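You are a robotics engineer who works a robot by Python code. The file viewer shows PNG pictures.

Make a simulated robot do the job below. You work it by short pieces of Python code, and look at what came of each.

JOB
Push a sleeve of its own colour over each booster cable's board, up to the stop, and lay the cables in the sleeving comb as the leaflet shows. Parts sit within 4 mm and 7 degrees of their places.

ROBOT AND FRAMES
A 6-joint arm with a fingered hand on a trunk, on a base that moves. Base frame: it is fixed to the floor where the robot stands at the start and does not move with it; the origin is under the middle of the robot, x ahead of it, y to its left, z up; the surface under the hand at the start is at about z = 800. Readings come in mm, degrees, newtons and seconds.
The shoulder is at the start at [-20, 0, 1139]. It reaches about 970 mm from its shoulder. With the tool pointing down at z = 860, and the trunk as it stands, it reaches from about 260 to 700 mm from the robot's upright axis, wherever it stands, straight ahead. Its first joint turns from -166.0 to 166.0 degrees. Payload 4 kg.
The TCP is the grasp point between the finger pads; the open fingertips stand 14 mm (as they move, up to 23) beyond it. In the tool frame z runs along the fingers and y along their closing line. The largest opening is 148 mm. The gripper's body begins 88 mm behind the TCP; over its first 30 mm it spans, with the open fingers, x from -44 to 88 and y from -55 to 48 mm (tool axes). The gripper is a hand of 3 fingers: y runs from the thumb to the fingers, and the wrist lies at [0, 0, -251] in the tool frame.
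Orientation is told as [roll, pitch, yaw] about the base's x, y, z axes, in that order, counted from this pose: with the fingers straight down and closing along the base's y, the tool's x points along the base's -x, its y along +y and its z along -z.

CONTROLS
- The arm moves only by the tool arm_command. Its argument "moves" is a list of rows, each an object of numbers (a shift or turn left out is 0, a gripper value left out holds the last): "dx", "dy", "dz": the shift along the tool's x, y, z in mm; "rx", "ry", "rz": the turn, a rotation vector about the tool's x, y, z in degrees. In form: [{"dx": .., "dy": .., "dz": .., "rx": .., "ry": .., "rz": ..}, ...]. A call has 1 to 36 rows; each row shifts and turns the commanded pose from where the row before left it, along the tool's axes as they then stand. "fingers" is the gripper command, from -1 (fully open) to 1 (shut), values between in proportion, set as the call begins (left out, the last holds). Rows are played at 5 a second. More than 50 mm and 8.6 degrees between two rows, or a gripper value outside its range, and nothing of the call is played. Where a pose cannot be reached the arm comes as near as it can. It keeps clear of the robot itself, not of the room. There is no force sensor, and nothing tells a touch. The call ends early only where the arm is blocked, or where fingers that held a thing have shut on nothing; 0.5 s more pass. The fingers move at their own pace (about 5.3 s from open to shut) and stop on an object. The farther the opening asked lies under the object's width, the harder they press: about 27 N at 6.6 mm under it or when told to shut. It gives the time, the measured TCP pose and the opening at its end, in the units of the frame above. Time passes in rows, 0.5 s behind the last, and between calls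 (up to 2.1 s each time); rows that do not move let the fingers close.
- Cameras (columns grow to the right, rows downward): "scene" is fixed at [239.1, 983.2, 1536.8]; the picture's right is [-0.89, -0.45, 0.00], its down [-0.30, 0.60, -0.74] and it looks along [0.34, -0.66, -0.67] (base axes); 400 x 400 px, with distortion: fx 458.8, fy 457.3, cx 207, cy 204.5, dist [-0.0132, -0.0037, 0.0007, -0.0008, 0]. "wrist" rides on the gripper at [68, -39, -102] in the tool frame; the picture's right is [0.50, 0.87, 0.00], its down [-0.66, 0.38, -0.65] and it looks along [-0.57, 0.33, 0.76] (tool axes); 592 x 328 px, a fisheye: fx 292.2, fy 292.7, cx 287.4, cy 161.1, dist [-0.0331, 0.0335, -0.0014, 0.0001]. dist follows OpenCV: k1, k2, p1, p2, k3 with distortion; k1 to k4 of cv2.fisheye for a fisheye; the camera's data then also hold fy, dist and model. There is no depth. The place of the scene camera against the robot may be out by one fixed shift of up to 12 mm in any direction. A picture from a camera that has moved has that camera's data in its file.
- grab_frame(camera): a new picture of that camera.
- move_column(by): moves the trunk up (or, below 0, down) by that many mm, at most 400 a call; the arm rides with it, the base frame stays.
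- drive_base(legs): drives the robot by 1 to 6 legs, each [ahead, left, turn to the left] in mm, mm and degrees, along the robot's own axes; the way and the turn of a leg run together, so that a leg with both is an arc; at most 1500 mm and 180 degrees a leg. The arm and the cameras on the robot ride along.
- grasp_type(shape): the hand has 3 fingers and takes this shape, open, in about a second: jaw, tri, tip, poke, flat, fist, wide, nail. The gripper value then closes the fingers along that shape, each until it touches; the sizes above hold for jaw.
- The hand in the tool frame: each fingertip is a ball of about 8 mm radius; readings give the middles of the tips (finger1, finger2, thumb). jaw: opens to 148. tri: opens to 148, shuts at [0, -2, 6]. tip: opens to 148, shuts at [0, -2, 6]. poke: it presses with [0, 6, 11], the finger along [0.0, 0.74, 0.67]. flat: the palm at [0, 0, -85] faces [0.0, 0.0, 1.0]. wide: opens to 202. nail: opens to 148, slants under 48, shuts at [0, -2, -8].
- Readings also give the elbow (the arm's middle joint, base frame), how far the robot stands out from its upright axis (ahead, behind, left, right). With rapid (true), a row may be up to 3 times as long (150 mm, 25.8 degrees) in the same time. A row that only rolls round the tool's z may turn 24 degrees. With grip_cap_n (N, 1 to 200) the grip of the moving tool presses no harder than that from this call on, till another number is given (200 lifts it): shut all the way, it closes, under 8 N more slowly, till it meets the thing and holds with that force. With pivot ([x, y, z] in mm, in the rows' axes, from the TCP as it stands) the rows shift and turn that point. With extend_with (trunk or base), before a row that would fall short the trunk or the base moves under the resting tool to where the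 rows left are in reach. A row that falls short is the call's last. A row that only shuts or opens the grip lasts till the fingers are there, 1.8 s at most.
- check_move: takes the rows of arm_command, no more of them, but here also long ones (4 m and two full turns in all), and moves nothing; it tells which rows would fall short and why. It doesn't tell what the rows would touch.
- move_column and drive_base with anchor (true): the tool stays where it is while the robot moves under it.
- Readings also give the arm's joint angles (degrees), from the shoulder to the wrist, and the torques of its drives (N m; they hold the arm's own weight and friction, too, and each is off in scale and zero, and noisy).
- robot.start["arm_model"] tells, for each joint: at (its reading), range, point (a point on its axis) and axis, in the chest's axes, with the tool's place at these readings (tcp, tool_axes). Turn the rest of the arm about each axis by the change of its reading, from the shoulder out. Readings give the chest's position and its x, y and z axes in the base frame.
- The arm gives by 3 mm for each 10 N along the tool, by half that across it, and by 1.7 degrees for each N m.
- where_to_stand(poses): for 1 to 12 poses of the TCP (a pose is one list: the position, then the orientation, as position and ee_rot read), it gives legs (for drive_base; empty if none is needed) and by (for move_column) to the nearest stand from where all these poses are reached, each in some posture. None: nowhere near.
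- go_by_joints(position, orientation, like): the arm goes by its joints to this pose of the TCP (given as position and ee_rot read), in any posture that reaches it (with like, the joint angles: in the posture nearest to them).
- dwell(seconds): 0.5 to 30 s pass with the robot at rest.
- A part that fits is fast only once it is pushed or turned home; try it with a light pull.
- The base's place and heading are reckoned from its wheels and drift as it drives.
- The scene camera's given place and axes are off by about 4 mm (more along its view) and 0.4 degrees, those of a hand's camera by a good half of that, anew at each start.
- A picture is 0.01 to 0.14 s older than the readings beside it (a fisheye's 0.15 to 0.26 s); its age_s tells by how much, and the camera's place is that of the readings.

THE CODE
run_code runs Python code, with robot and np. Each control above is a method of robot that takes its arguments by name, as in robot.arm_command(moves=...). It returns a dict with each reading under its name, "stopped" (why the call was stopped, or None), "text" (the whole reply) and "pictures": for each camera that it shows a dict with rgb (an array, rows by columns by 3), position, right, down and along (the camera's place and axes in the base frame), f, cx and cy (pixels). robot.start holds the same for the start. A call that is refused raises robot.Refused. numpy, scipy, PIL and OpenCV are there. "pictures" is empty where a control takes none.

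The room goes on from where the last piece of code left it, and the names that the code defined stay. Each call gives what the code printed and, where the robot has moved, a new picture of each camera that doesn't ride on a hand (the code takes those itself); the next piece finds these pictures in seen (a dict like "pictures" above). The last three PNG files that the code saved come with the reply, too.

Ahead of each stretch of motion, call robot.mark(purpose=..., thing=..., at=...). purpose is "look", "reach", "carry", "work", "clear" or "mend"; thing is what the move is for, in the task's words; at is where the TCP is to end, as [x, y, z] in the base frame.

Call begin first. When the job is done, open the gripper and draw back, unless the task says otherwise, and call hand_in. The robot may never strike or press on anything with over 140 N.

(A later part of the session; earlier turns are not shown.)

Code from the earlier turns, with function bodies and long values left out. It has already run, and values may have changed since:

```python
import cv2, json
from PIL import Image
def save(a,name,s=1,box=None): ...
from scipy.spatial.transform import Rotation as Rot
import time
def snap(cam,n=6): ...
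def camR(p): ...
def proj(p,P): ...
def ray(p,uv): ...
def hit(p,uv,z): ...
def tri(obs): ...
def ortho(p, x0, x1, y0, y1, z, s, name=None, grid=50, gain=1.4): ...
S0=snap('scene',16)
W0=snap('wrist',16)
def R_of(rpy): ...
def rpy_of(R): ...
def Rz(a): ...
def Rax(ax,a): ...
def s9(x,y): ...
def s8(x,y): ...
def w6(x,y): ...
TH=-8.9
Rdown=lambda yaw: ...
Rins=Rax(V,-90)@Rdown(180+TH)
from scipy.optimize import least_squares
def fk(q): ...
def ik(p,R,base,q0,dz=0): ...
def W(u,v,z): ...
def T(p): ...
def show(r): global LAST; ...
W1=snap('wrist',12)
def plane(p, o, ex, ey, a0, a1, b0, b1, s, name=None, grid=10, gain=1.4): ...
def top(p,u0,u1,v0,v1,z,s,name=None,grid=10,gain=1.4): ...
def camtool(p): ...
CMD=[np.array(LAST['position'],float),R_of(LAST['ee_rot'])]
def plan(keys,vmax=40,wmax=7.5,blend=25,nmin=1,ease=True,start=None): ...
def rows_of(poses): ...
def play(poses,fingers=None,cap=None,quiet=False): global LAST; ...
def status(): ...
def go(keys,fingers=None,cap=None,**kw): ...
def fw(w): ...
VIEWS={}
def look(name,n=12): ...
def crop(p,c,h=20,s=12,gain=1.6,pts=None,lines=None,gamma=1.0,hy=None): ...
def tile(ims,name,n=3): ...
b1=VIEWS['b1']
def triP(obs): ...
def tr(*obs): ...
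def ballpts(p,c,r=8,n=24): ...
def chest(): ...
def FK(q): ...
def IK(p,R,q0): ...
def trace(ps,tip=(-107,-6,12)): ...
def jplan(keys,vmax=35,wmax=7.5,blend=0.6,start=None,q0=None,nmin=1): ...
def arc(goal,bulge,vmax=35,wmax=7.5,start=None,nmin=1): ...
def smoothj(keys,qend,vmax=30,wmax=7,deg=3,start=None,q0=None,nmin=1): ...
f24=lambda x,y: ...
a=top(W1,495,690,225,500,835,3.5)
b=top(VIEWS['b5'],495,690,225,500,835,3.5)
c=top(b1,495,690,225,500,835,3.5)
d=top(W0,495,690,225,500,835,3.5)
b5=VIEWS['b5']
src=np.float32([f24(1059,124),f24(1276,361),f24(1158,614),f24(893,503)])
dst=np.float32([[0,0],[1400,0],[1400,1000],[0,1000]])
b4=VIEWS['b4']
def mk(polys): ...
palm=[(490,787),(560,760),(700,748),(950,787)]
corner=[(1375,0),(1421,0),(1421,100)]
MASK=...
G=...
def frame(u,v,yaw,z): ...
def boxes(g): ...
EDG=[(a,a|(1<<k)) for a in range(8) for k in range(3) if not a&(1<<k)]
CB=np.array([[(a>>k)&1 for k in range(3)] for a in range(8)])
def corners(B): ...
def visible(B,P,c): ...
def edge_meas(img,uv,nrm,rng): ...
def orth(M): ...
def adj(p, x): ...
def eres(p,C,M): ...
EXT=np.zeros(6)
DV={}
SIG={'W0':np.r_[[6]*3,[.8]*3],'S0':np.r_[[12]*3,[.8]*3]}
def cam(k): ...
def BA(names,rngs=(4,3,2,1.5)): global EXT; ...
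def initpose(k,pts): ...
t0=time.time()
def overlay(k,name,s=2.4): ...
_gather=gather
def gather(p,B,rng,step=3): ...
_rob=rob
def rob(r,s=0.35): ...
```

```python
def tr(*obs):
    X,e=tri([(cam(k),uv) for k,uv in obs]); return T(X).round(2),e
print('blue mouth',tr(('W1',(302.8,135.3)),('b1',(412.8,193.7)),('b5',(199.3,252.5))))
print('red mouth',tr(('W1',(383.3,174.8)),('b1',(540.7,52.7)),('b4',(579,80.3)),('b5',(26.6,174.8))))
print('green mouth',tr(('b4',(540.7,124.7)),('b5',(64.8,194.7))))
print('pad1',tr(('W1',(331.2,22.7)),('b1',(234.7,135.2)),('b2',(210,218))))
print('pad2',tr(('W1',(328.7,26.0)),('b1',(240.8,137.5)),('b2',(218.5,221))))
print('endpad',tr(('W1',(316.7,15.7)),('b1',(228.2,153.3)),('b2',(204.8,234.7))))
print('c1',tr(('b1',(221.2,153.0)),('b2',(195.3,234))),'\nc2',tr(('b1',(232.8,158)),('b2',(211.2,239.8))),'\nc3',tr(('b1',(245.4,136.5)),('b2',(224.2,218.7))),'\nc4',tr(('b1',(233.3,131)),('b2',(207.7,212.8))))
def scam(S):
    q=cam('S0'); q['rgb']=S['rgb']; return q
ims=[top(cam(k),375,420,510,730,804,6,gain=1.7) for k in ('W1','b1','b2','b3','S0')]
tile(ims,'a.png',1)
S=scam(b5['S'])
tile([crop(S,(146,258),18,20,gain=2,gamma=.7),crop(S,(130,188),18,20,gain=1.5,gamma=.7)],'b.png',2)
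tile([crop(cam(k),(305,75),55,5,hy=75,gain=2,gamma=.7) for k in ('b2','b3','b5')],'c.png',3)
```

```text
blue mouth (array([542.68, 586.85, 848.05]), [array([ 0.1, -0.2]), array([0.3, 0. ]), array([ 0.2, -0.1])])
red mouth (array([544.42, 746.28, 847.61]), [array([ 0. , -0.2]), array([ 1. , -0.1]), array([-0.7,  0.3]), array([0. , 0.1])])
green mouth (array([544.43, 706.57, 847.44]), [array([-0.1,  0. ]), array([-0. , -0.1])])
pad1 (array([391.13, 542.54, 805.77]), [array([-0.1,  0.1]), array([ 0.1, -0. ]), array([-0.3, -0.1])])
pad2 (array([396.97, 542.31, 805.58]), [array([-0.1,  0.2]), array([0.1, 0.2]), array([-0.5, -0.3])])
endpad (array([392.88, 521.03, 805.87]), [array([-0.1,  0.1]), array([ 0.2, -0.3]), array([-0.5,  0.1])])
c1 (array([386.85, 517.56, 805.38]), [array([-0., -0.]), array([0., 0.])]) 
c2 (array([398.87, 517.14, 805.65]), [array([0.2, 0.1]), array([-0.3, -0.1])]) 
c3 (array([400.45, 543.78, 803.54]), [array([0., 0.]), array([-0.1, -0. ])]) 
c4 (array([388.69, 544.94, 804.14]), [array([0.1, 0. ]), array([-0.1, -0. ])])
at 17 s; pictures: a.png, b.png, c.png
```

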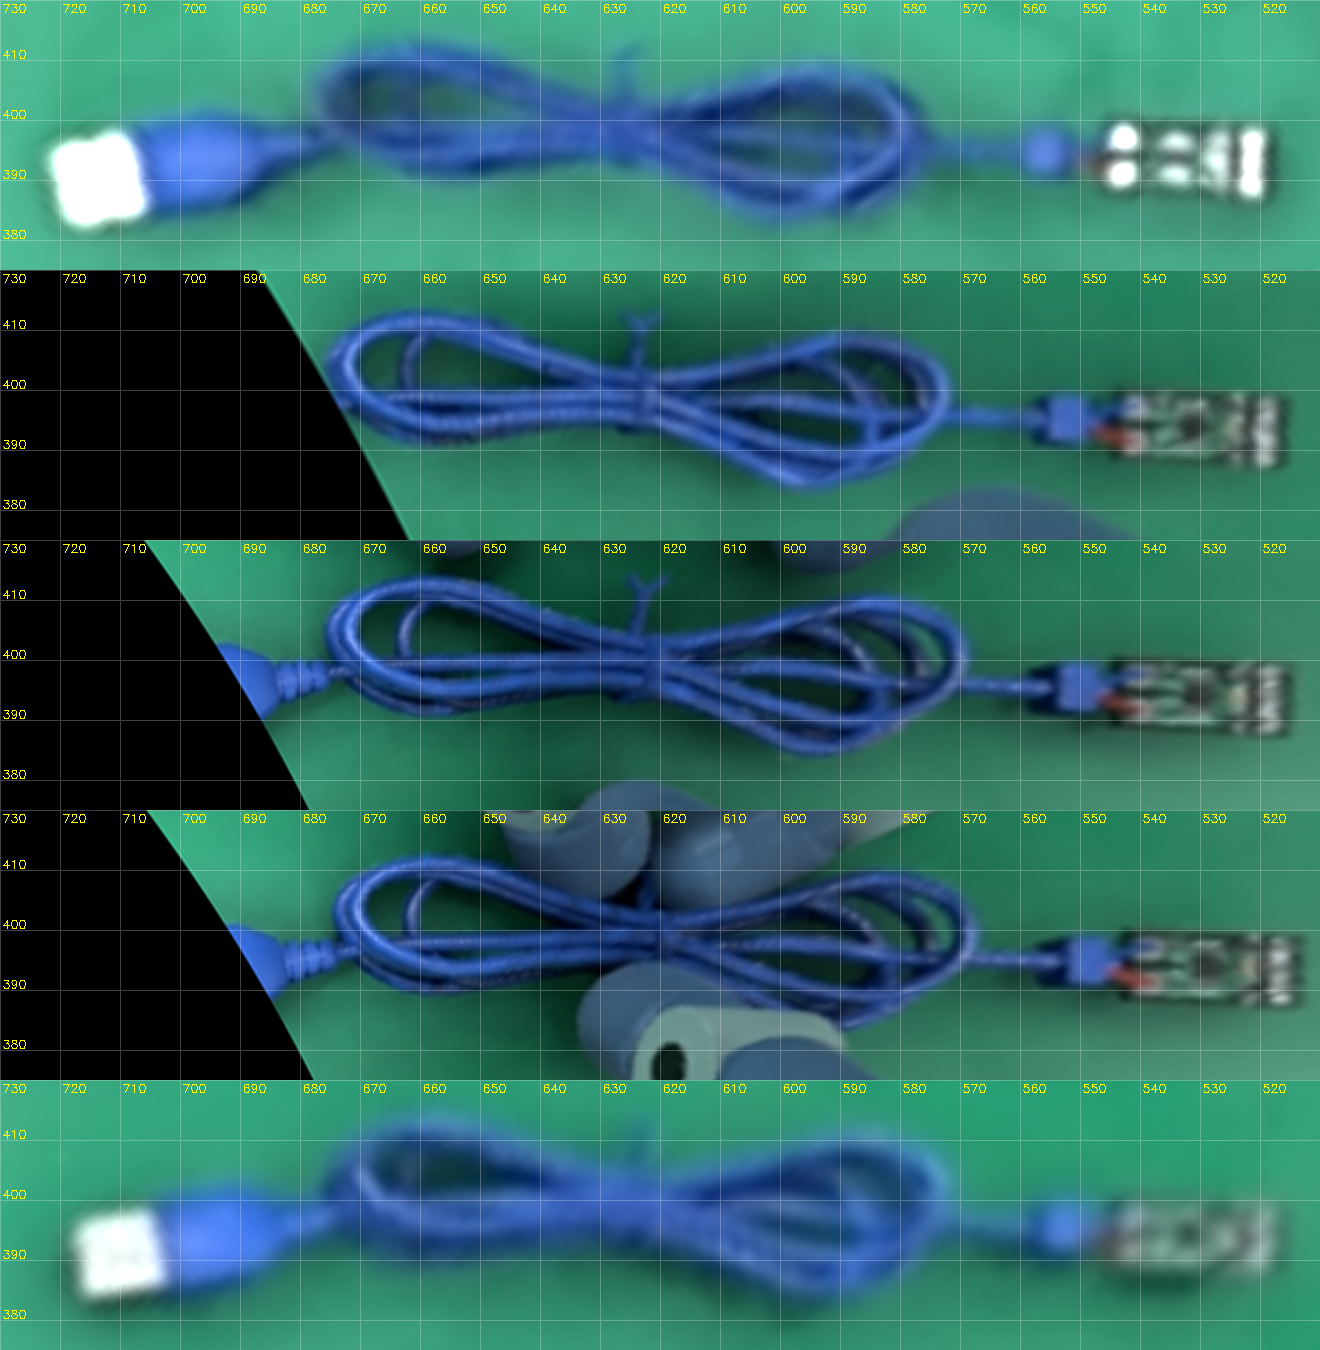

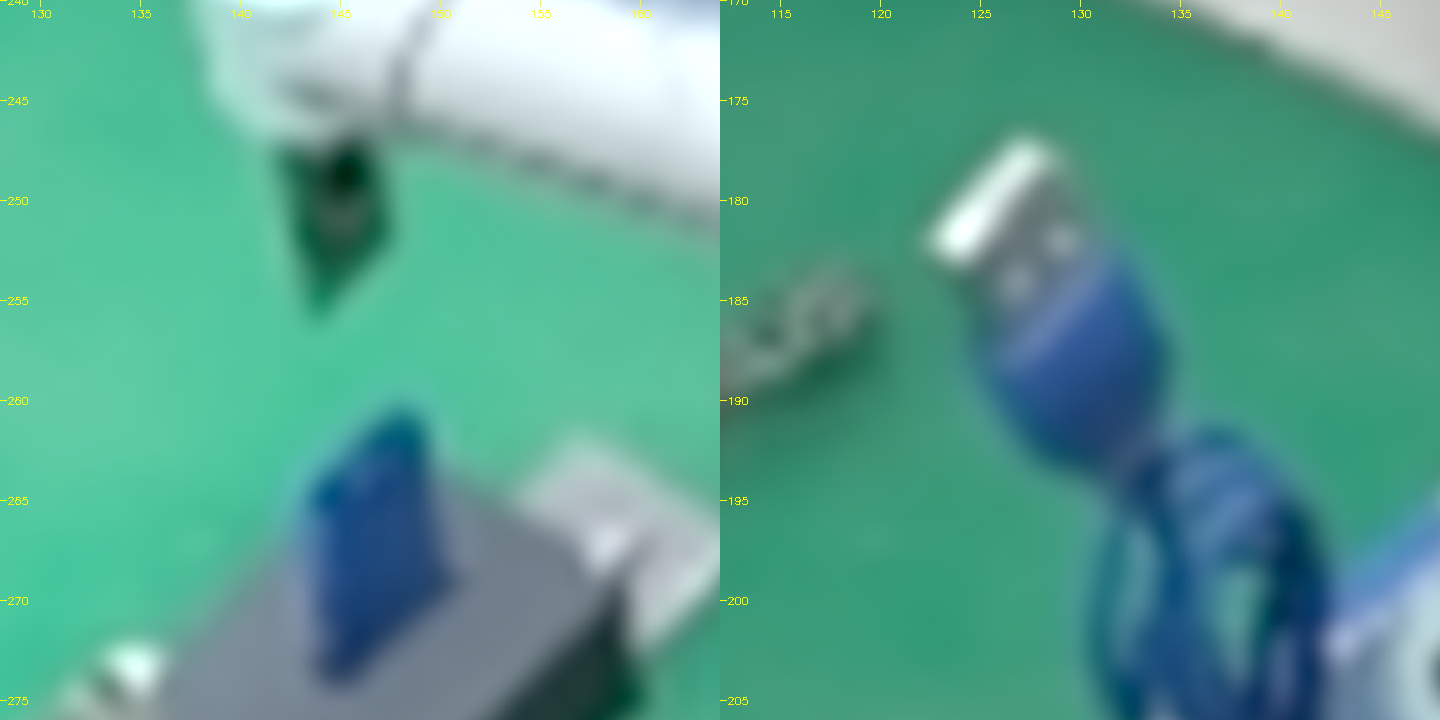

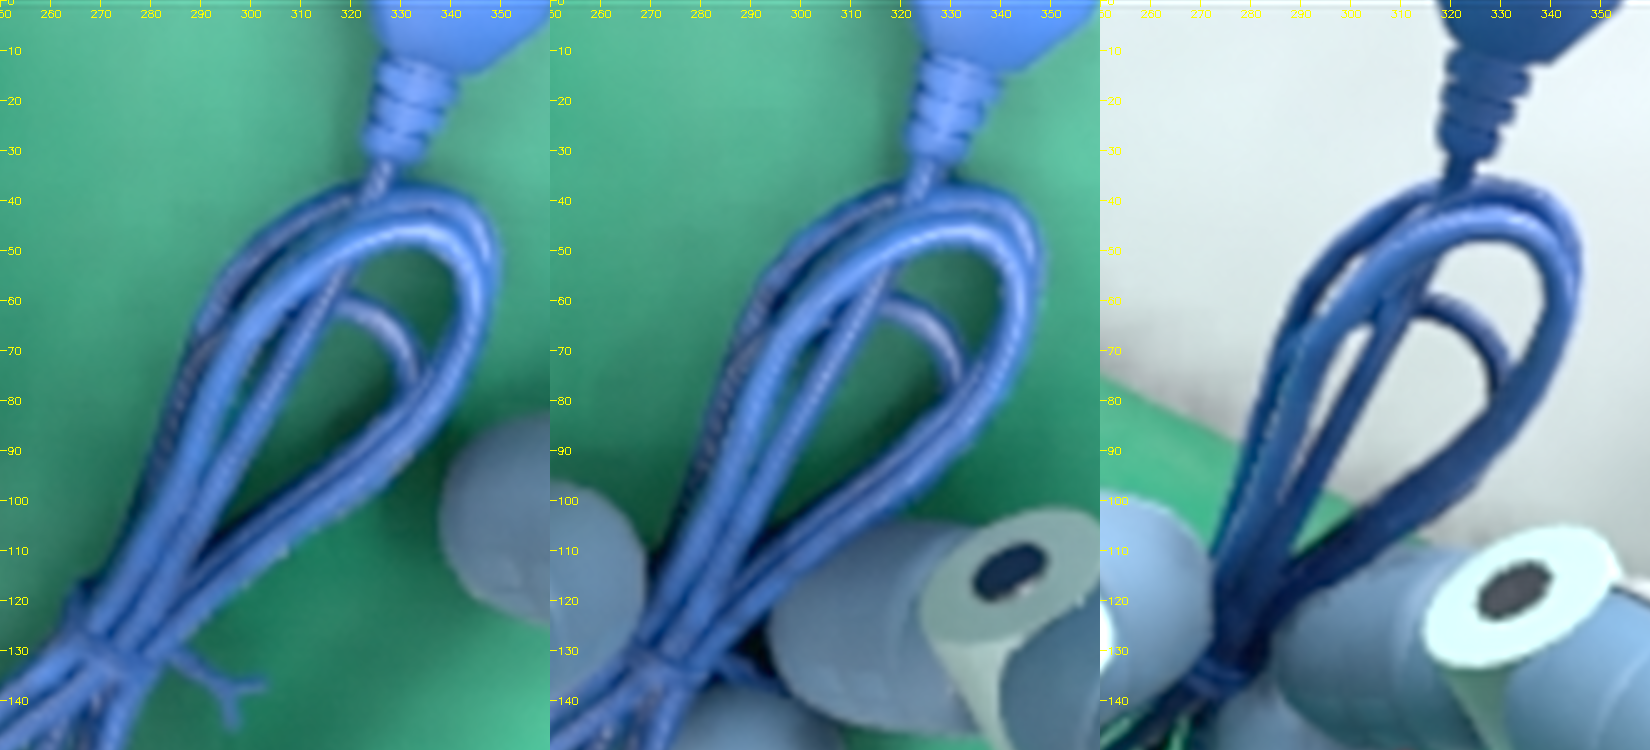

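```python
c2=cam('b2')
pts=np.array([hit(c2,uv,z) for uv,z in [((195.3,234),805.3),((211.2,239.8),805.3),((224.2,218.7),804.6),((207.7,212.8),804.6),((327.5,31.5),805),((273,133),809)]]+[W(391,718.7,805)])
print(np.array([T(x) for x in pts]))
# cable frame: origin board tip centre (mid thickness), x toward usb, z down
o=(pts[0]+pts[1])/2; o[2]=804.9; Rc=Rdown(TH-93.4)
CP=(pts-o)@Rc; print(CP)
def fitcable(k,wobs,sobs=(),S=None,x0=None):
    p=cam(k); pc,R=VIEWS[k]['cmd']
    def pose(x): return pc+R@x[:3],R@Rot.from_rotvec(np.radians(x[3:])).as_matrix()
    def f(x):
        a,b=pose(x); P=a+CP@b.T
        return np.concatenate([(proj(p,P[i])-uv)/s for i,uv,s in wobs]+[(proj(S,P[i])-uv)/s for i,uv,s in sobs]+[x[3:]/5])
    s=least_squares(f,[-108,-4,10,0,0,0.]); a,b=pose(s.x)
    print('in tool',s.x,'sd',np.sqrt(np.diag(np.linalg.inv(s.jac.T@s.jac))),'tip',T(a),'res',s.fun.round(1)); return s.x
wo=[(0,(200.5,238.6),.3),(1,(216.6,244),.3),(2,(228.5,223),.4),(3,(211.3,216.8),.4),(4,(322.7,30.2),.6),(5,(273.5,136),.8)]
x=fitcable('b5',wo)
x=fitcable('b5',wo,[(0,(143.6,256.7),.3),(1,(147.9,252.2),.3),(6,(125.5,179.7),.5)],S)
print(tri([(cam('b5'),(208.5,241.3)),(S,(145.75,254.45))])[1],T(tri([(cam('b5'),(208.5,241.3)),(S,(145.75,254.45))])[0]))
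print(proj(S,W(542.68,586.85,848.05)))
```

```text
[[386.85 517.43 805.3 ]
 [399.19 516.6  805.3 ]
 [400.21 545.19 804.6 ]
 [388.71 545.56 804.6 ]
 [397.53 675.78 805.  ]
 [398.89 623.73 809.  ]
 [391.   718.7  805.  ]]
[[  0.05  -6.18  -0.4 ]
 [ -0.05   6.18  -0.4 ]
 [ 28.55   5.51   0.3 ]
 [ 28.23  -6.     0.3 ]
 [158.75  -4.91  -0.1 ]
 [106.87  -0.46  -4.1 ]
 [201.21 -13.98  -0.1 ]]
in tool [-109.77   -2.96   10.06   -0.62    0.13   -1.99] sd [0.42 0.15 0.27 1.27 0.42 0.13] tip [539.06 586.96 875.23] res [-0.2 -0.2 -0.1  0.1 -0.1 -0.6  0.9  1.   0.4  0.1 -1.2 -0.5 -0.1  0.  -0.4]
in tool [-110.01   -2.96   10.27   -0.47    0.06   -1.98] sd [0.32 0.14 0.24 1.2  0.27 0.11] tip [539.27 586.96 874.99] res [-0.3 -0.5 -0.3 -0.3 -0.3 -0.9  0.8  0.8 -0.2  0.5 -1.4 -0.6  1.6 -1.1  1.4  0.6  0.7 -1.3 -0.1  0.  -0.4]
[array([ 0.1, -0.4]), array([0.1, 0.1])] [540.33 586.54 873.12]
[146.06 262.62]
at 17 s; pictures: none, as the robot has not moved
```

```python
INH=np.array([-110.3,-2.95,10.5,-0.4,0.1,-1.6])
def tcp_for(tip,Rcab,inh=None):
    inh=INH if inh is None else inh
    R=Rcab@Rot.from_rotvec(np.radians(inh[3:])).as_matrix().T; return np.array(tip)-R@inh[:3],R
RS=Rz(G['sy'])@Rins
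MOUTH=W(542.7,586.85,848.0)
g=tcp_for(MOUTH+[0,0,4],RS)
robot.mark(purpose='work',thing='blue sleeve over the blue cable\'s board',at=(g[0]-[0,0,38]).tolist())
r=go([g],vmax=8)
def loc(k,mask='closed',rngs=(2.5,1.5),sig=None):
    p=VIEWS[k]; p['mask']=MASK[mask]; B=boxes(G); C=corners(B)
    for rng in rngs:
        M=gather(cam(k),B,rng,2)
        f=lambda d: np.r_[d/(sig if sig is not None else np.r_[[.6]*3,[.06]*3]),rob(eres(adj(p,d+EXT),C,M),rng/5)/0.5]
        DV[k]=least_squares(f,DV.get(k,np.zeros(6))).x
    c=cam(k); print('loc',k,DV[k],len(M),np.median(np.abs(eres(c,C,M))).round(2),'cam in cmd',p['cmd'][1].T@(c['position']-p['cmd'][0]))
    return c
p=look('b6',16); p['S']=snap('scene',16); loc('b5'); c=loc('b6'); S=scam(p['S'])
def mouth_lines(M,R,w=7.2,t=1.5):
    P=[M+R@[0,a*w,b*t] for a,b in [(-1,-1),(1,-1),(1,1),(-1,1)]]; return [(P[i],P[(i+1)%4]) for i in range(4)]
tile([crop(c,(208,243),18,20,gain=2,gamma=.7),crop(S,(146,262),18,20,gain=2,gamma=.7)],'a.png',2)
```

```text
t 18.5 pos(uv) [531.5 580.6 963.9] err [-0.9 -0.2  1.7] roterr(tool) [-0.03  0.01  0.2 ] w 10.2
  tips [[6.7, 3.0, 5.3], [-3.8, 3.2, 5.2], [0.4, -17.3, 5.1]] q [-37.4, 52.1, 0.0, 135.7, 37.5, -102.9, 96.5] tau [-1.54, -17.97, 0.31, -0.6, 0.11, -1.3, 0.05] chest [83.5, 389.4, 1142.1]
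b6 cam in measured tool [  67.85  -39.33 -100.55] in cmd tool [  69.68  -38.97 -101.43]
loc b5 [ 0.21  0.02 -0.56  0.03 -0.01 -0.06] 297 0.12 cam in cmd [  68.25  -39.68 -101.57]
loc b6 [ 0.21 -0.47 -0.26  0.01  0.    0.  ] 305 0.12 cam in cmd [  69.18  -38.27 -101.59]
at 19 s; pictures: scene, a.png
```

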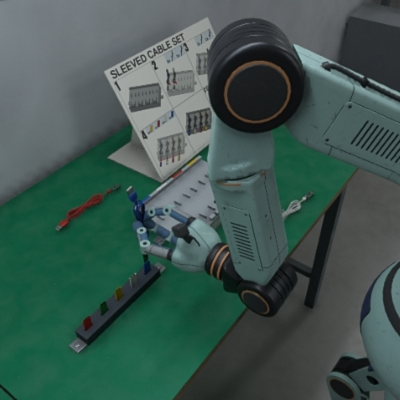

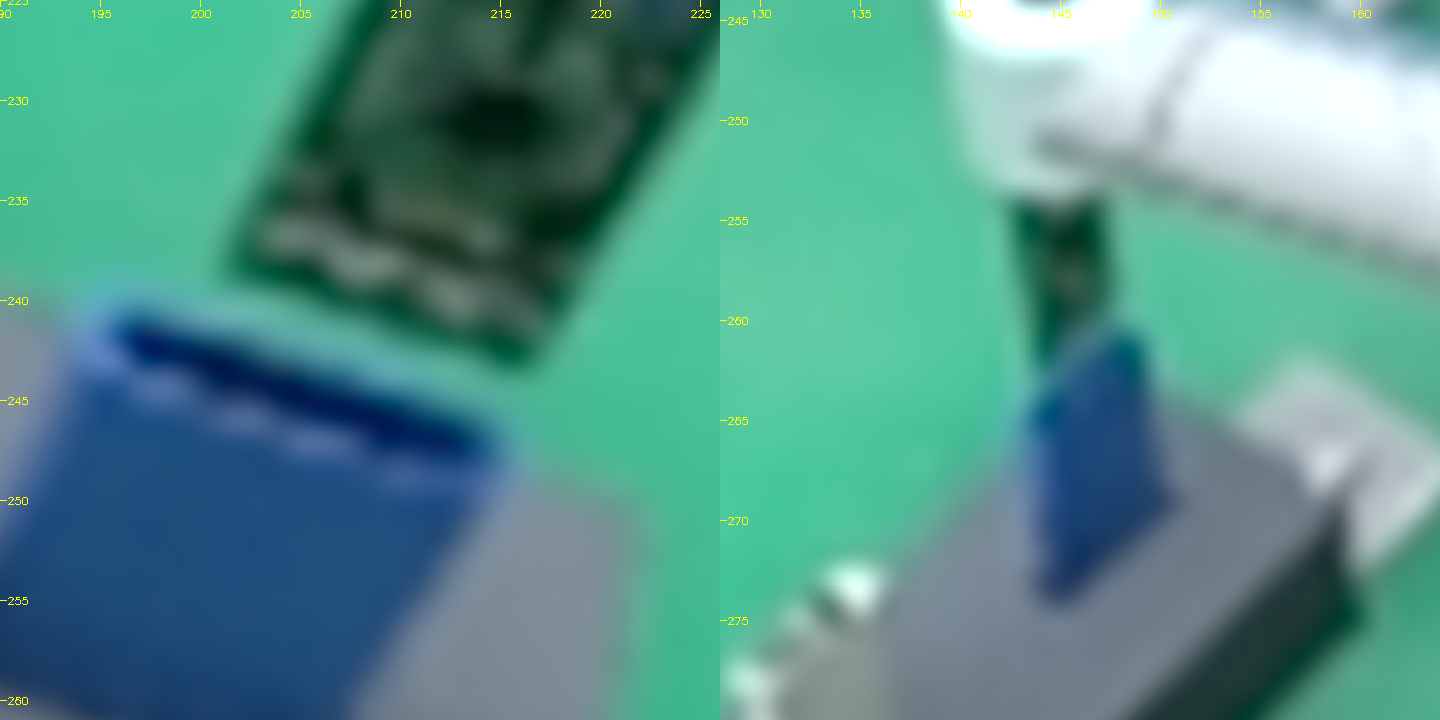

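```python
def offs(c,tipuv,mouthuv,M,S=None,suv=None):
    Mh=hit(c,mouthuv,M[2]); print('mouth here',T(Mh))
    for h in (2,3,4,5,6,7):
        P=hit(c,tipuv,M[2]+h); s=''
        if S is not None:
            a=proj(S,P-Mh+M); b=proj(S,P-Mh+M+[0,0,10]); s=(a,round(a[0]+(b[0]-a[0])*(suv[1]-a[1])/(b[1]-a[1])-suv[0],2))
        print(h,T(P-Mh),s)
offs(c,(208.7,241.3),(204.8,244.3),MOUTH,S,(145.4,258))
print(S['rgb'][255:262,140:152,1].round(0))
print(b5['S']['rgb'][247:258,139:151,1].round(0))
print(S0['rgb'][258:272,140:153,1].round(0))
```

```text
mouth here [542.76 587.16 848.  ]
2 [ 2.34 -2.07  2.  ] (array([145.76, 260.8 ]), np.float64(-0.04))
3 [ 1.71 -1.9   3.  ] (array([145.89, 260.66]), np.float64(0.11))
4 [ 1.09 -1.72  4.  ] (array([146.03, 260.52]), np.float64(0.27))
5 [ 0.46 -1.54  5.  ] (array([146.16, 260.38]), np.float64(0.42))
6 [-0.16 -1.36  6.  ] (array([146.29, 260.23]), np.float64(0.57))
7 [-0.79 -1.19  7.  ] (array([146.42, 260.09]), np.float64(0.73))
[[89. 88. 78. 38. 25. 26. 20. 37. 74. 83. 83. 82.]
 [90. 89. 82. 44. 26. 15. 15. 33. 73. 87. 87. 86.]
 [90. 90. 85. 52. 32. 21. 21. 32. 69. 87. 88. 88.]
 [90. 90. 86. 60. 33. 27. 29. 34. 65. 85. 88. 88.]
 [90. 90. 88. 68. 34. 21. 26. 37. 67. 85. 86. 86.]
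 [90. 90. 88. 73. 36. 23. 31. 44. 63. 78. 85. 86.]
 [90. 89. 88. 79. 39. 32. 41. 42. 39. 55. 82. 85.]]
[[84. 86. 89. 76. 68. 61. 42. 38. 55. 61. 63. 65.]
 [86. 86. 84. 57. 36. 31. 16. 21. 51. 74. 79. 78.]
 [87. 88. 86. 64. 35. 21. 10. 18. 46. 77. 84. 84.]
 [88. 89. 88. 72. 40. 26. 21. 27. 43. 76. 85. 86.]
 [89. 90. 89. 78. 40. 29. 30. 30. 38. 73. 85. 87.]
 [89. 89. 89. 83. 43. 27. 26. 29. 44. 75. 86. 87.]
 [90. 90. 90. 86. 57. 31. 30. 41. 66. 83. 86. 87.]
 [90. 89. 89. 87. 66. 42. 44. 66. 84. 87. 86. 87.]
 [90. 90. 89. 88. 74. 54. 68. 85. 88. 87. 87. 88.]
 [90. 90. 90. 89. 83. 75. 85. 89. 88. 87. 88. 88.]
 [90. 90. 90. 90. 88. 88. 89. 88. 88. 88. 88. 88.]]
[[92. 91. 90. 90. 89. 88. 88. 89. 89. 89. 89. 89. 90.]
 [92. 92. 91. 89. 88. 88. 88. 88. 88. 88. 86. 88. 88.]
 [92. 91. 91. 89. 88. 88. 87. 82. 77. 82. 86. 87. 88.]
 [91. 91. 90. 89. 88. 86. 77. 60. 50. 62. 83. 86. 87.]
 [91. 90. 89. 87. 85. 77. 57. 37. 34. 44. 78. 84. 85.]
 [90. 88. 87. 85. 79. 60. 43. 33. 30. 36. 69. 78. 81.]
 [88. 86. 84. 81. 59. 40. 38. 29. 28. 33. 57. 65. 71.]
 [85. 84. 81. 72. 42. 32. 30. 28. 29. 32. 49. 58. 60.]
 [82. 79. 75. 62. 42. 31. 29. 30. 30. 31. 45. 55. 56.]
 [79. 74. 67. 55. 39. 30. 29. 30. 29. 31. 42. 54. 55.]
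 [74. 67. 60. 52. 37. 29. 29. 29. 29. 29. 36. 52. 54.]
 [67. 60. 57. 52. 36. 30. 28. 27. 27. 26. 29. 42. 52.]
 [61. 56. 55. 54. 35. 28. 26. 26. 25. 28. 36. 49. 53.]
 [57. 55. 54. 54. 35. 24. 23. 24. 27. 37. 48. 52. 53.]]
at 19 s; pictures: none, as the robot has not moved
```

```python
def rel(du,dv,dz,**kw): return go([(CMD[0]+W(du,dv,dz),CMD[1])],**kw)
def insview(k,cw=(208,243),cs=(146,262),name='a.png'):
    p=look(k,16); p['S']=snap('scene',10); c=loc(k); S=scam(p['S'])
    tile([crop(c,cw,18,20,gain=2,gamma=.7),crop(S,cs,18,20,gain=2,gamma=.7)],name,2); print('cam',T(c['position'])); return c,S
r=rel(-0.6,1.5,-4,nmin=2)
c,S=insview('b7'); print(T(cam('b6')['position']))
```

```text
t 19.2 pos(uv) [532.2 581.5 958.6] err [ 0.5 -0.8  0.4] roterr(tool) [0.17 0.01 0.2 ] w 10.2
  tips [[6.7, 3.0, 5.3], [-3.8, 3.2, 5.2], [0.4, -17.3, 5.1]] q [-37.4, 52.7, 0.0, 135.3, 37.5, -103.1, 96.6] tau [-1.45, -17.58, 0.29, -0.53, 0.03, -1.21, 0.02] chest [83.4, 389.2, 1142.1]
b7 cam in measured tool [  69.09  -38.74 -100.86] in cmd tool [  69.63  -37.41 -100.51]
loc b7 [-0.92 -0.96  0.05  0.04 -0.03  0.05] 360 0.11 cam in cmd [  68.7   -37.78 -100.12]
cam [ 431.86  618.49 1028.09]
[ 431.    617.47 1032.58]
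at 19 s; pictures: scene, a.png
```

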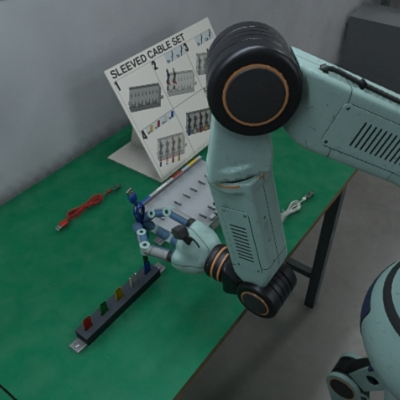

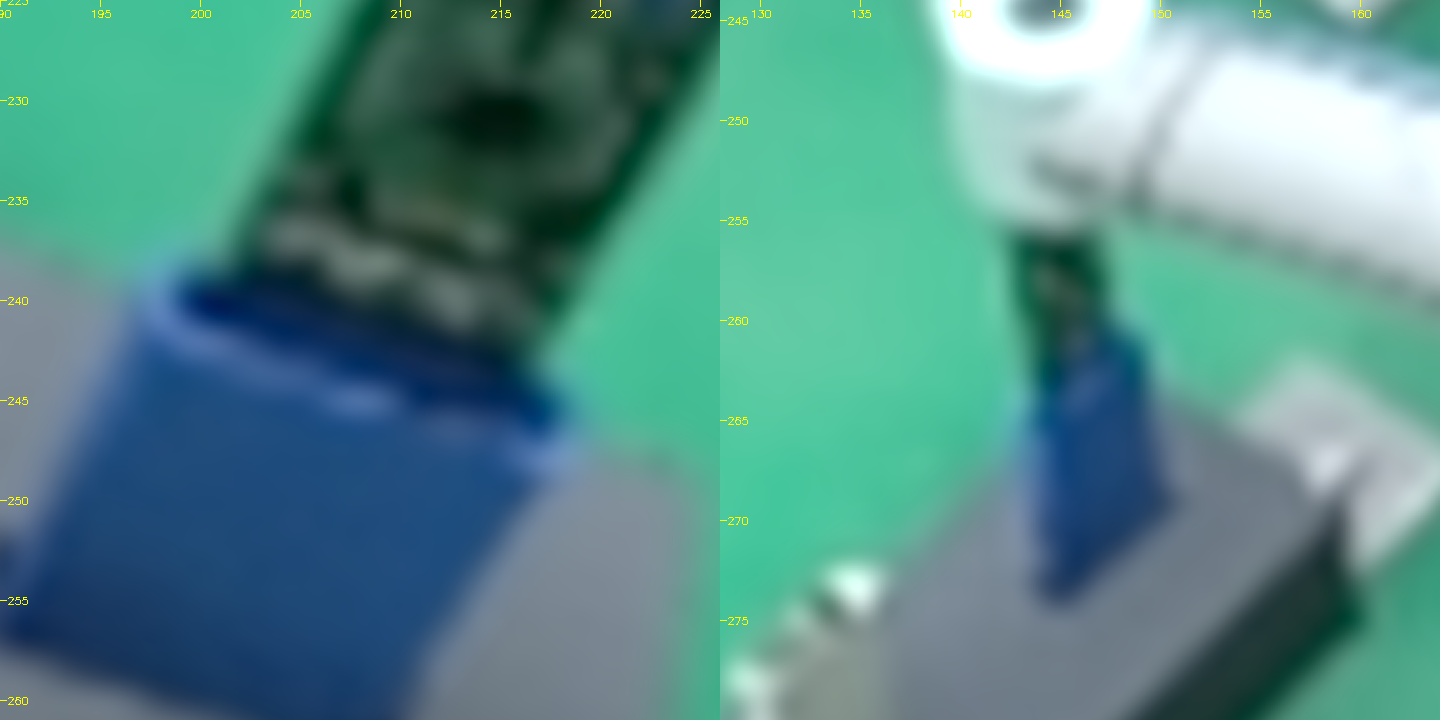

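```python
def seq(steps,**kw):
    p=CMD[0].copy(); ps=[]
    for s in steps: p=p+W(*s); ps.append((p,CMD[1]))
    return play(ps,**kw)
r=seq([(-1.0,0.2,0),(0,0,-1),(0,0,-2),(0,0,-2.5)])
c,S=insview('b8')
```

```text
t 20.5 pos(uv) [530.9 581.7 955.9] err [ 0.1 -0.8  3.2] roterr(tool) [0.27 0.32 0.49] w 10.1
  tips [[6.7, 3.0, 5.3], [-3.8, 3.2, 5.2], [0.4, -17.3, 5.1]] q [-37.7, 53.7, 0.0, 135.0, 37.9, -103.8, 97.3] tau [-1.7, -12.29, 0.3, 1.24, -0.03, 1.62, -0.05] chest [83.1, 388.1, 1143.1]
b8 cam in measured tool [  68.67  -40.73 -101.97] in cmd tool [  71.68  -38.94 -102.42]
loc b8 [ 0.63  0.19  0.48  0.    0.02 -0.04] 394 0.12 cam in cmd [  70.52  -37.39 -102.44]
cam [ 428.54  618.26 1024.4 ]
at 20 s; pictures: scene, a.png
```

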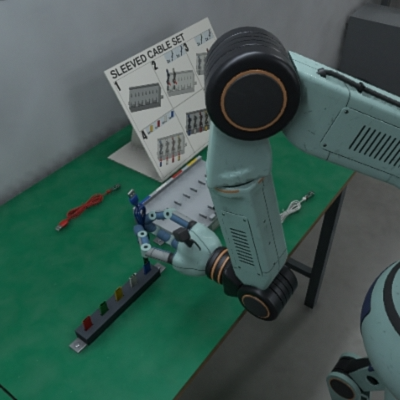

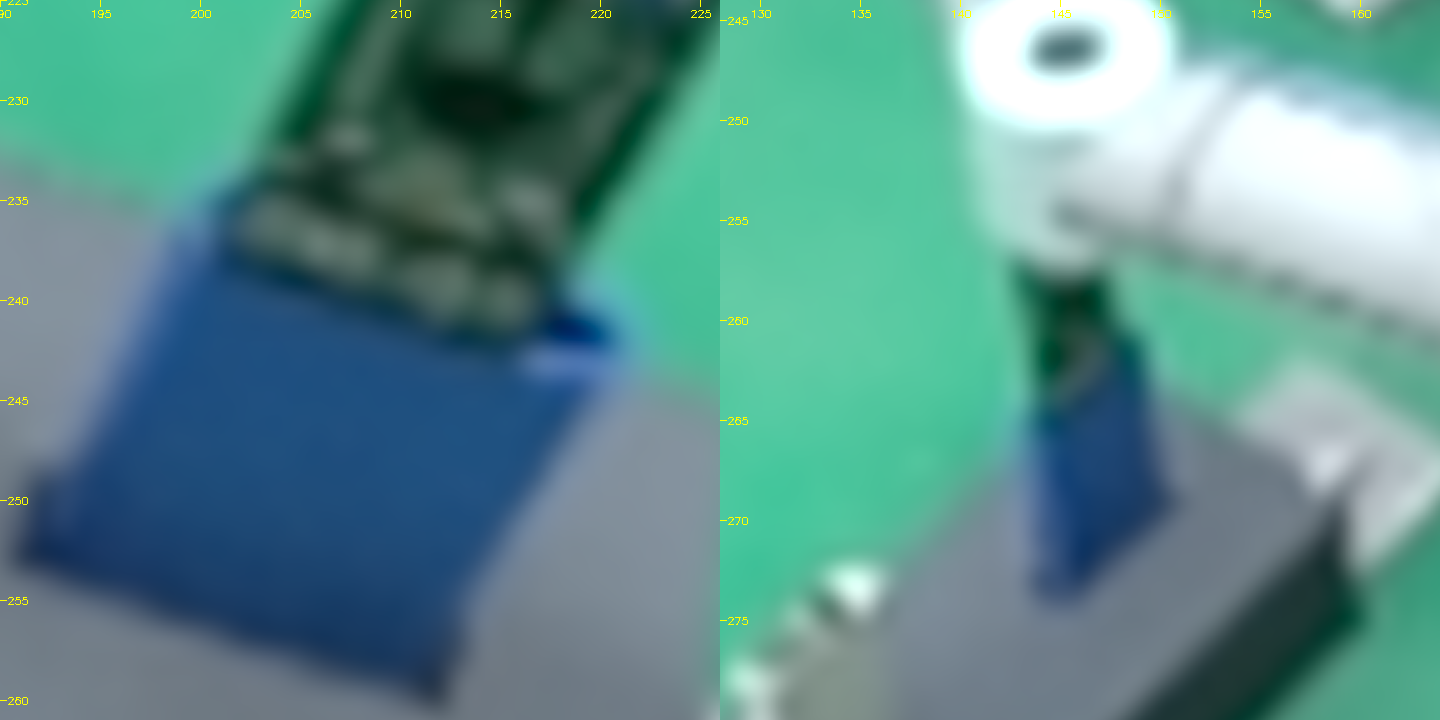

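```python
def tipdepth(k,tipuv,mouthuv,z=848.0):
    c=cam(k); P=hit(c,tipuv,z); M=hit(c,mouthuv,z); print(k,'tip',T(P),'mouth',T(M),'off',T(P-M),'range',np.linalg.norm(P-c['position']).round(2)); return np.linalg.norm(P-c['position'])
d=tipdepth('b8',(208.1,240.2),(210.6,239.0))
for k,t,m in [('b7',(208.7,241.3),(208.0,242.5)),('b6',(208.7,241.3),(204.8,244.3))]:
    c=cam(k)
    for dd in (d,d+1): print(k,T(c['position']+ray(c,t)*dd-hit(c,m,848)),T(hit(c,m,848)))
for k in ('b5','b6','b7','b8'):
    c=cam(k); p=VIEWS[k]; print(k,np.degrees(Rot.from_matrix(orth(camR(c)).T@orth(camR(cam('b6')))).as_rotvec()),T(c['position']),T(p['position']),p['rd']['robot x, y, heading'],p['rd']['chest axes'],p['rd']['elbow'])
tile([crop(VIEWS[k],(270,135),85,4,hy=135,gain=1.7,gamma=.8) for k in ('b7','b8')],'a.png',2)
tile([crop(VIEWS[k]['S'],(260,230),140,3,hy=150,gain=1.3) for k in ('b7','b8')],'b.png',2)
```

```text
b8 tip [540.53 588.66 848.  ] mouth [542.18 587.05 848.  ] off [-1.65  1.61  0.  ] range 211.03
b7 [-0.65  0.18  2.93] [542.84 587.04 848.  ]
b7 [-0.13  0.04  2.09] [542.84 587.04 848.  ]
b6 [-1.17 -1.08  7.61] [542.76 587.16 848.  ]
b6 [-0.65 -1.23  6.77] [542.76 587.16 848.  ]
b5 [-1.68  0.42  0.12] [ 427.43  623.68 1053.25] [ 428.14  624.46 1053.9 ] [132.3, 379.0, -9.8] [[0.9787, -0.168, -0.1177], [0.1691, 0.9856, 0.0], [0.116, -0.0199, 0.993]] [404.3, 527.3, 1332.6]
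b6 [0. 0. 0.] [ 431.    617.47 1032.58] [ 431.16  618.15 1033.1 ] [132.4, 379.0, -9.8] [[0.9787, -0.168, -0.1178], [0.1691, 0.9856, -0.0001], [0.1161, -0.0198, 0.993]] [417.9, 528.0, 1306.6]
b7 [ 0.05  0.08 -0.  ] [ 431.86  618.49 1028.09] [ 431.47  618.09 1029.  ] [132.4, 379.0, -9.8] [[0.9787, -0.168, -0.1177], [0.1691, 0.9856, 0.0], [0.116, -0.0199, 0.993]] [420.3, 529.4, 1302.6]
b8 [ 0.33 -0.32  0.01] [ 428.54  618.26 1024.4 ] [ 428.58  619.77 1025.6 ] [132.4, 379.0, -9.8] [[0.9788, -0.1679, -0.1171], [0.1691, 0.9856, 0.0002], [0.1153, -0.02, 0.9931]] [420.2, 532.1, 1300.4]
at 20 s; pictures: a.png, b.png
```

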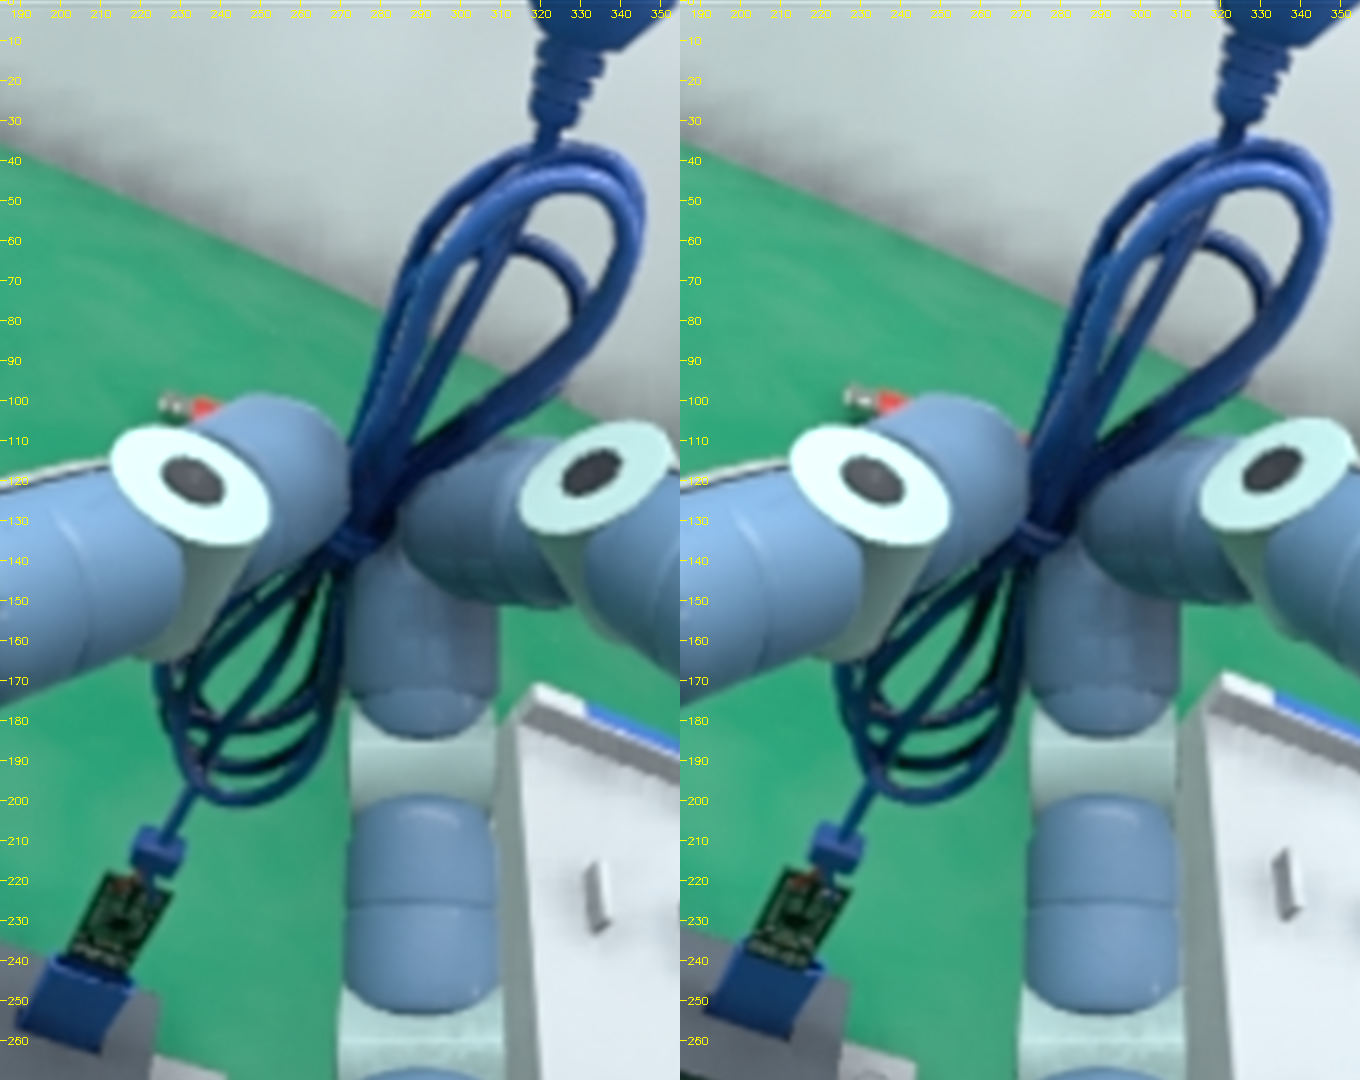

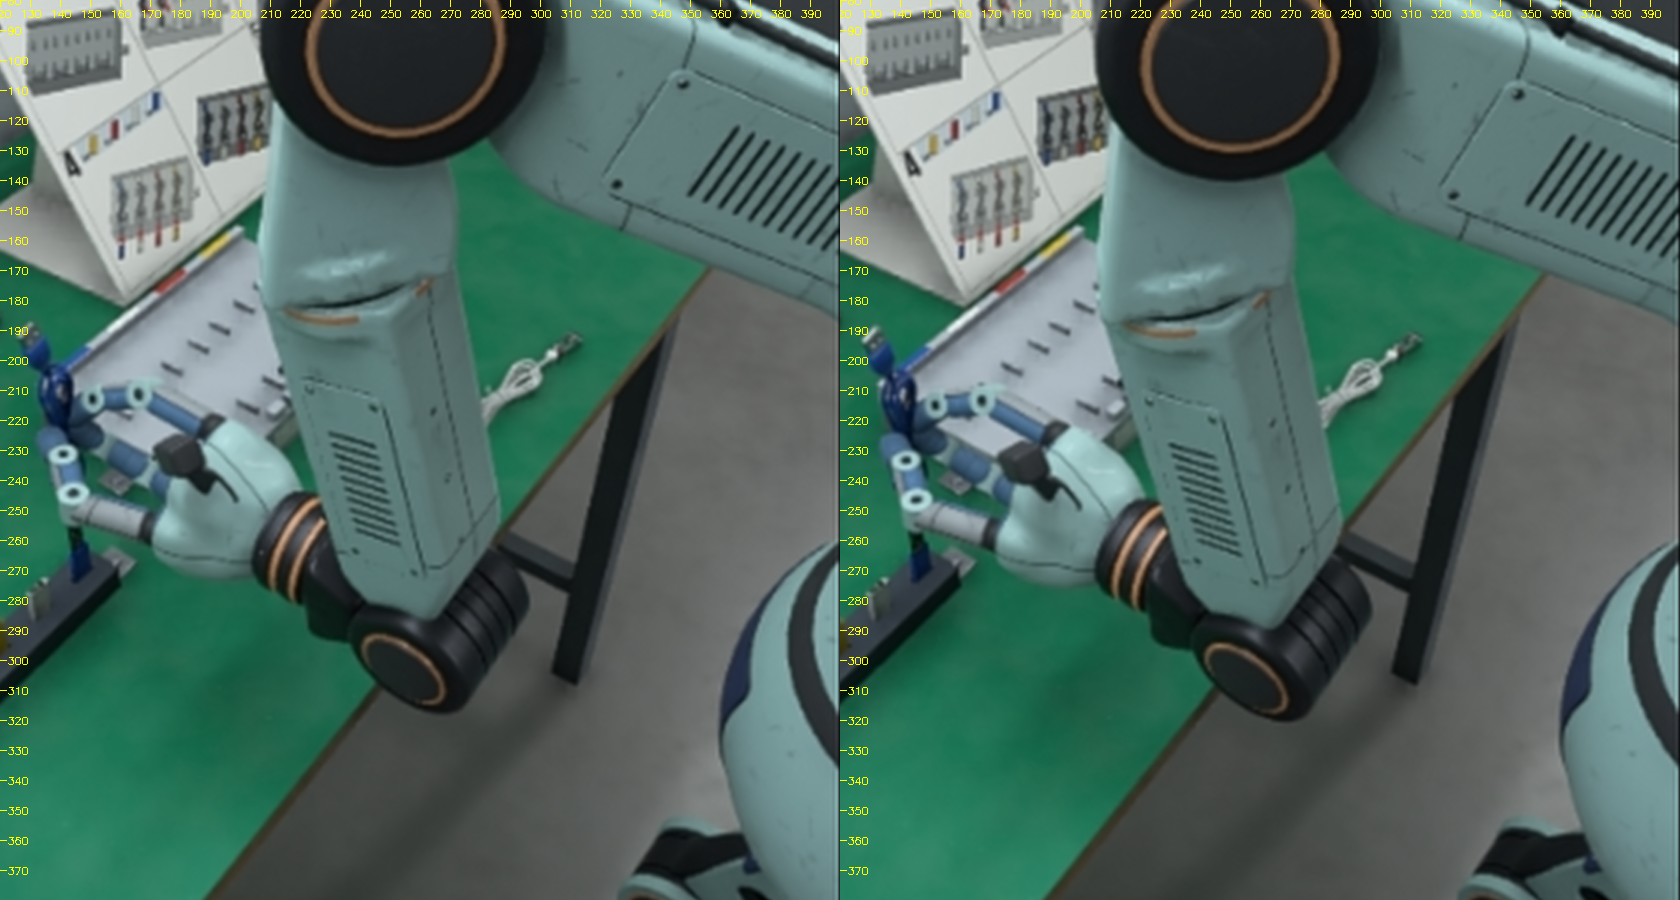

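```python
robot.mark(purpose='mend',thing='blue cable\'s board off the sleeve\'s lip',at=(CMD[0]+W(1.1,-0.5,4)).tolist())
r=seq([(0.2,0,3.5),(0.9,-0.5,0.5)])
c,S=insview('b9')
```

```text
t 21.1 pos(uv) [532.1 582.5 958.7] err [0.2 0.5 2. ] roterr(tool) [ 0.07 -0.    0.2 ] w 10.1
  tips [[6.7, 3.0, 5.3], [-3.8, 3.2, 5.2], [0.4, -17.3, 5.1]] q [-37.4, 53.0, 0.0, 135.2, 37.5, -103.2, 96.7] tau [-1.44, -18.14, 0.6, 0.12, 0.01, -1.18, 0.04] chest [83.6, 388.2, 1142.9]
b9 cam in measured tool [  66.2   -36.92 -102.42] in cmd tool [  68.33  -37.11 -102.24]
loc b9 [-1.83 -1.23  0.21  0.03 -0.06  0.09] 387 0.12 cam in cmd [  67.04  -38.32 -101.55]
cam [ 430.53  618.77 1024.95]
at 21 s; pictures: scene, a.png
```

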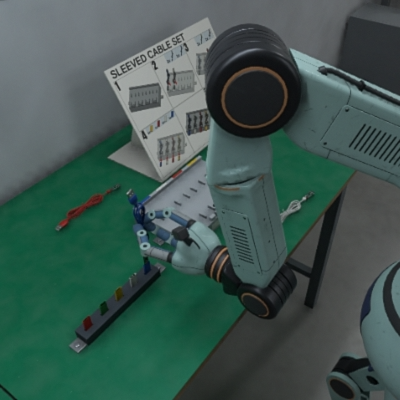

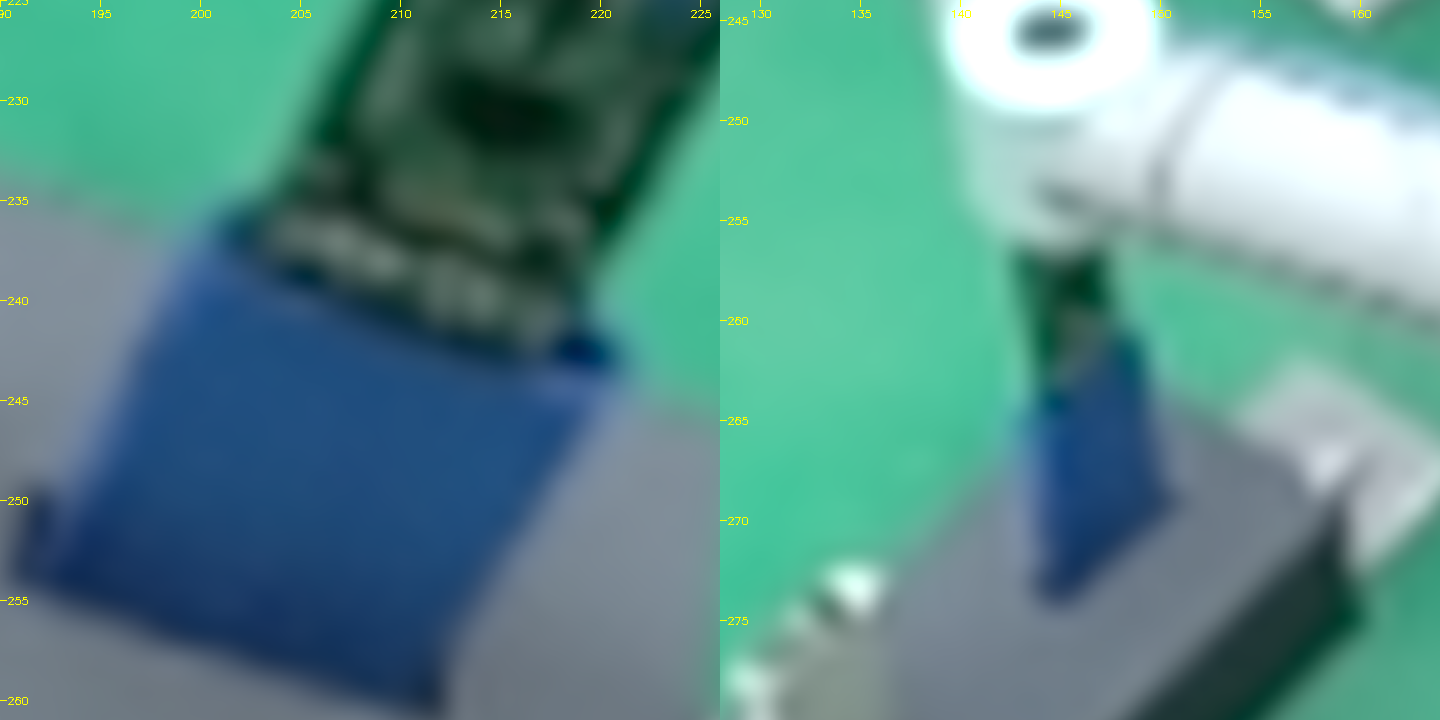

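```python
def off2(k,t,m,ds=(211,212,213)):
    c=cam(k)
    for dd in ds: print(k,dd,T(c['position']+ray(c,t)*dd-hit(c,m,848)),T(hit(c,m,848)))
off2('b9',(209.3,241.2),(211.0,239.7))
overlay('b9','b.png')
tile([crop(VIEWS[k],(210,238),16,14,gain=2.5,gamma=.8) for k in ('b6','b7','b8','b9')],'a.png',2)
```

```text
b9 211 [-1.69  1.01  0.02] [542.84 586.41 848.  ]
b9 212 [-1.17  0.86 -0.82] [542.84 586.41 848.  ]
b9 213 [-0.64  0.71 -1.65] [542.84 586.41 848.  ]
at 21 s; pictures: b.png, a.png
```

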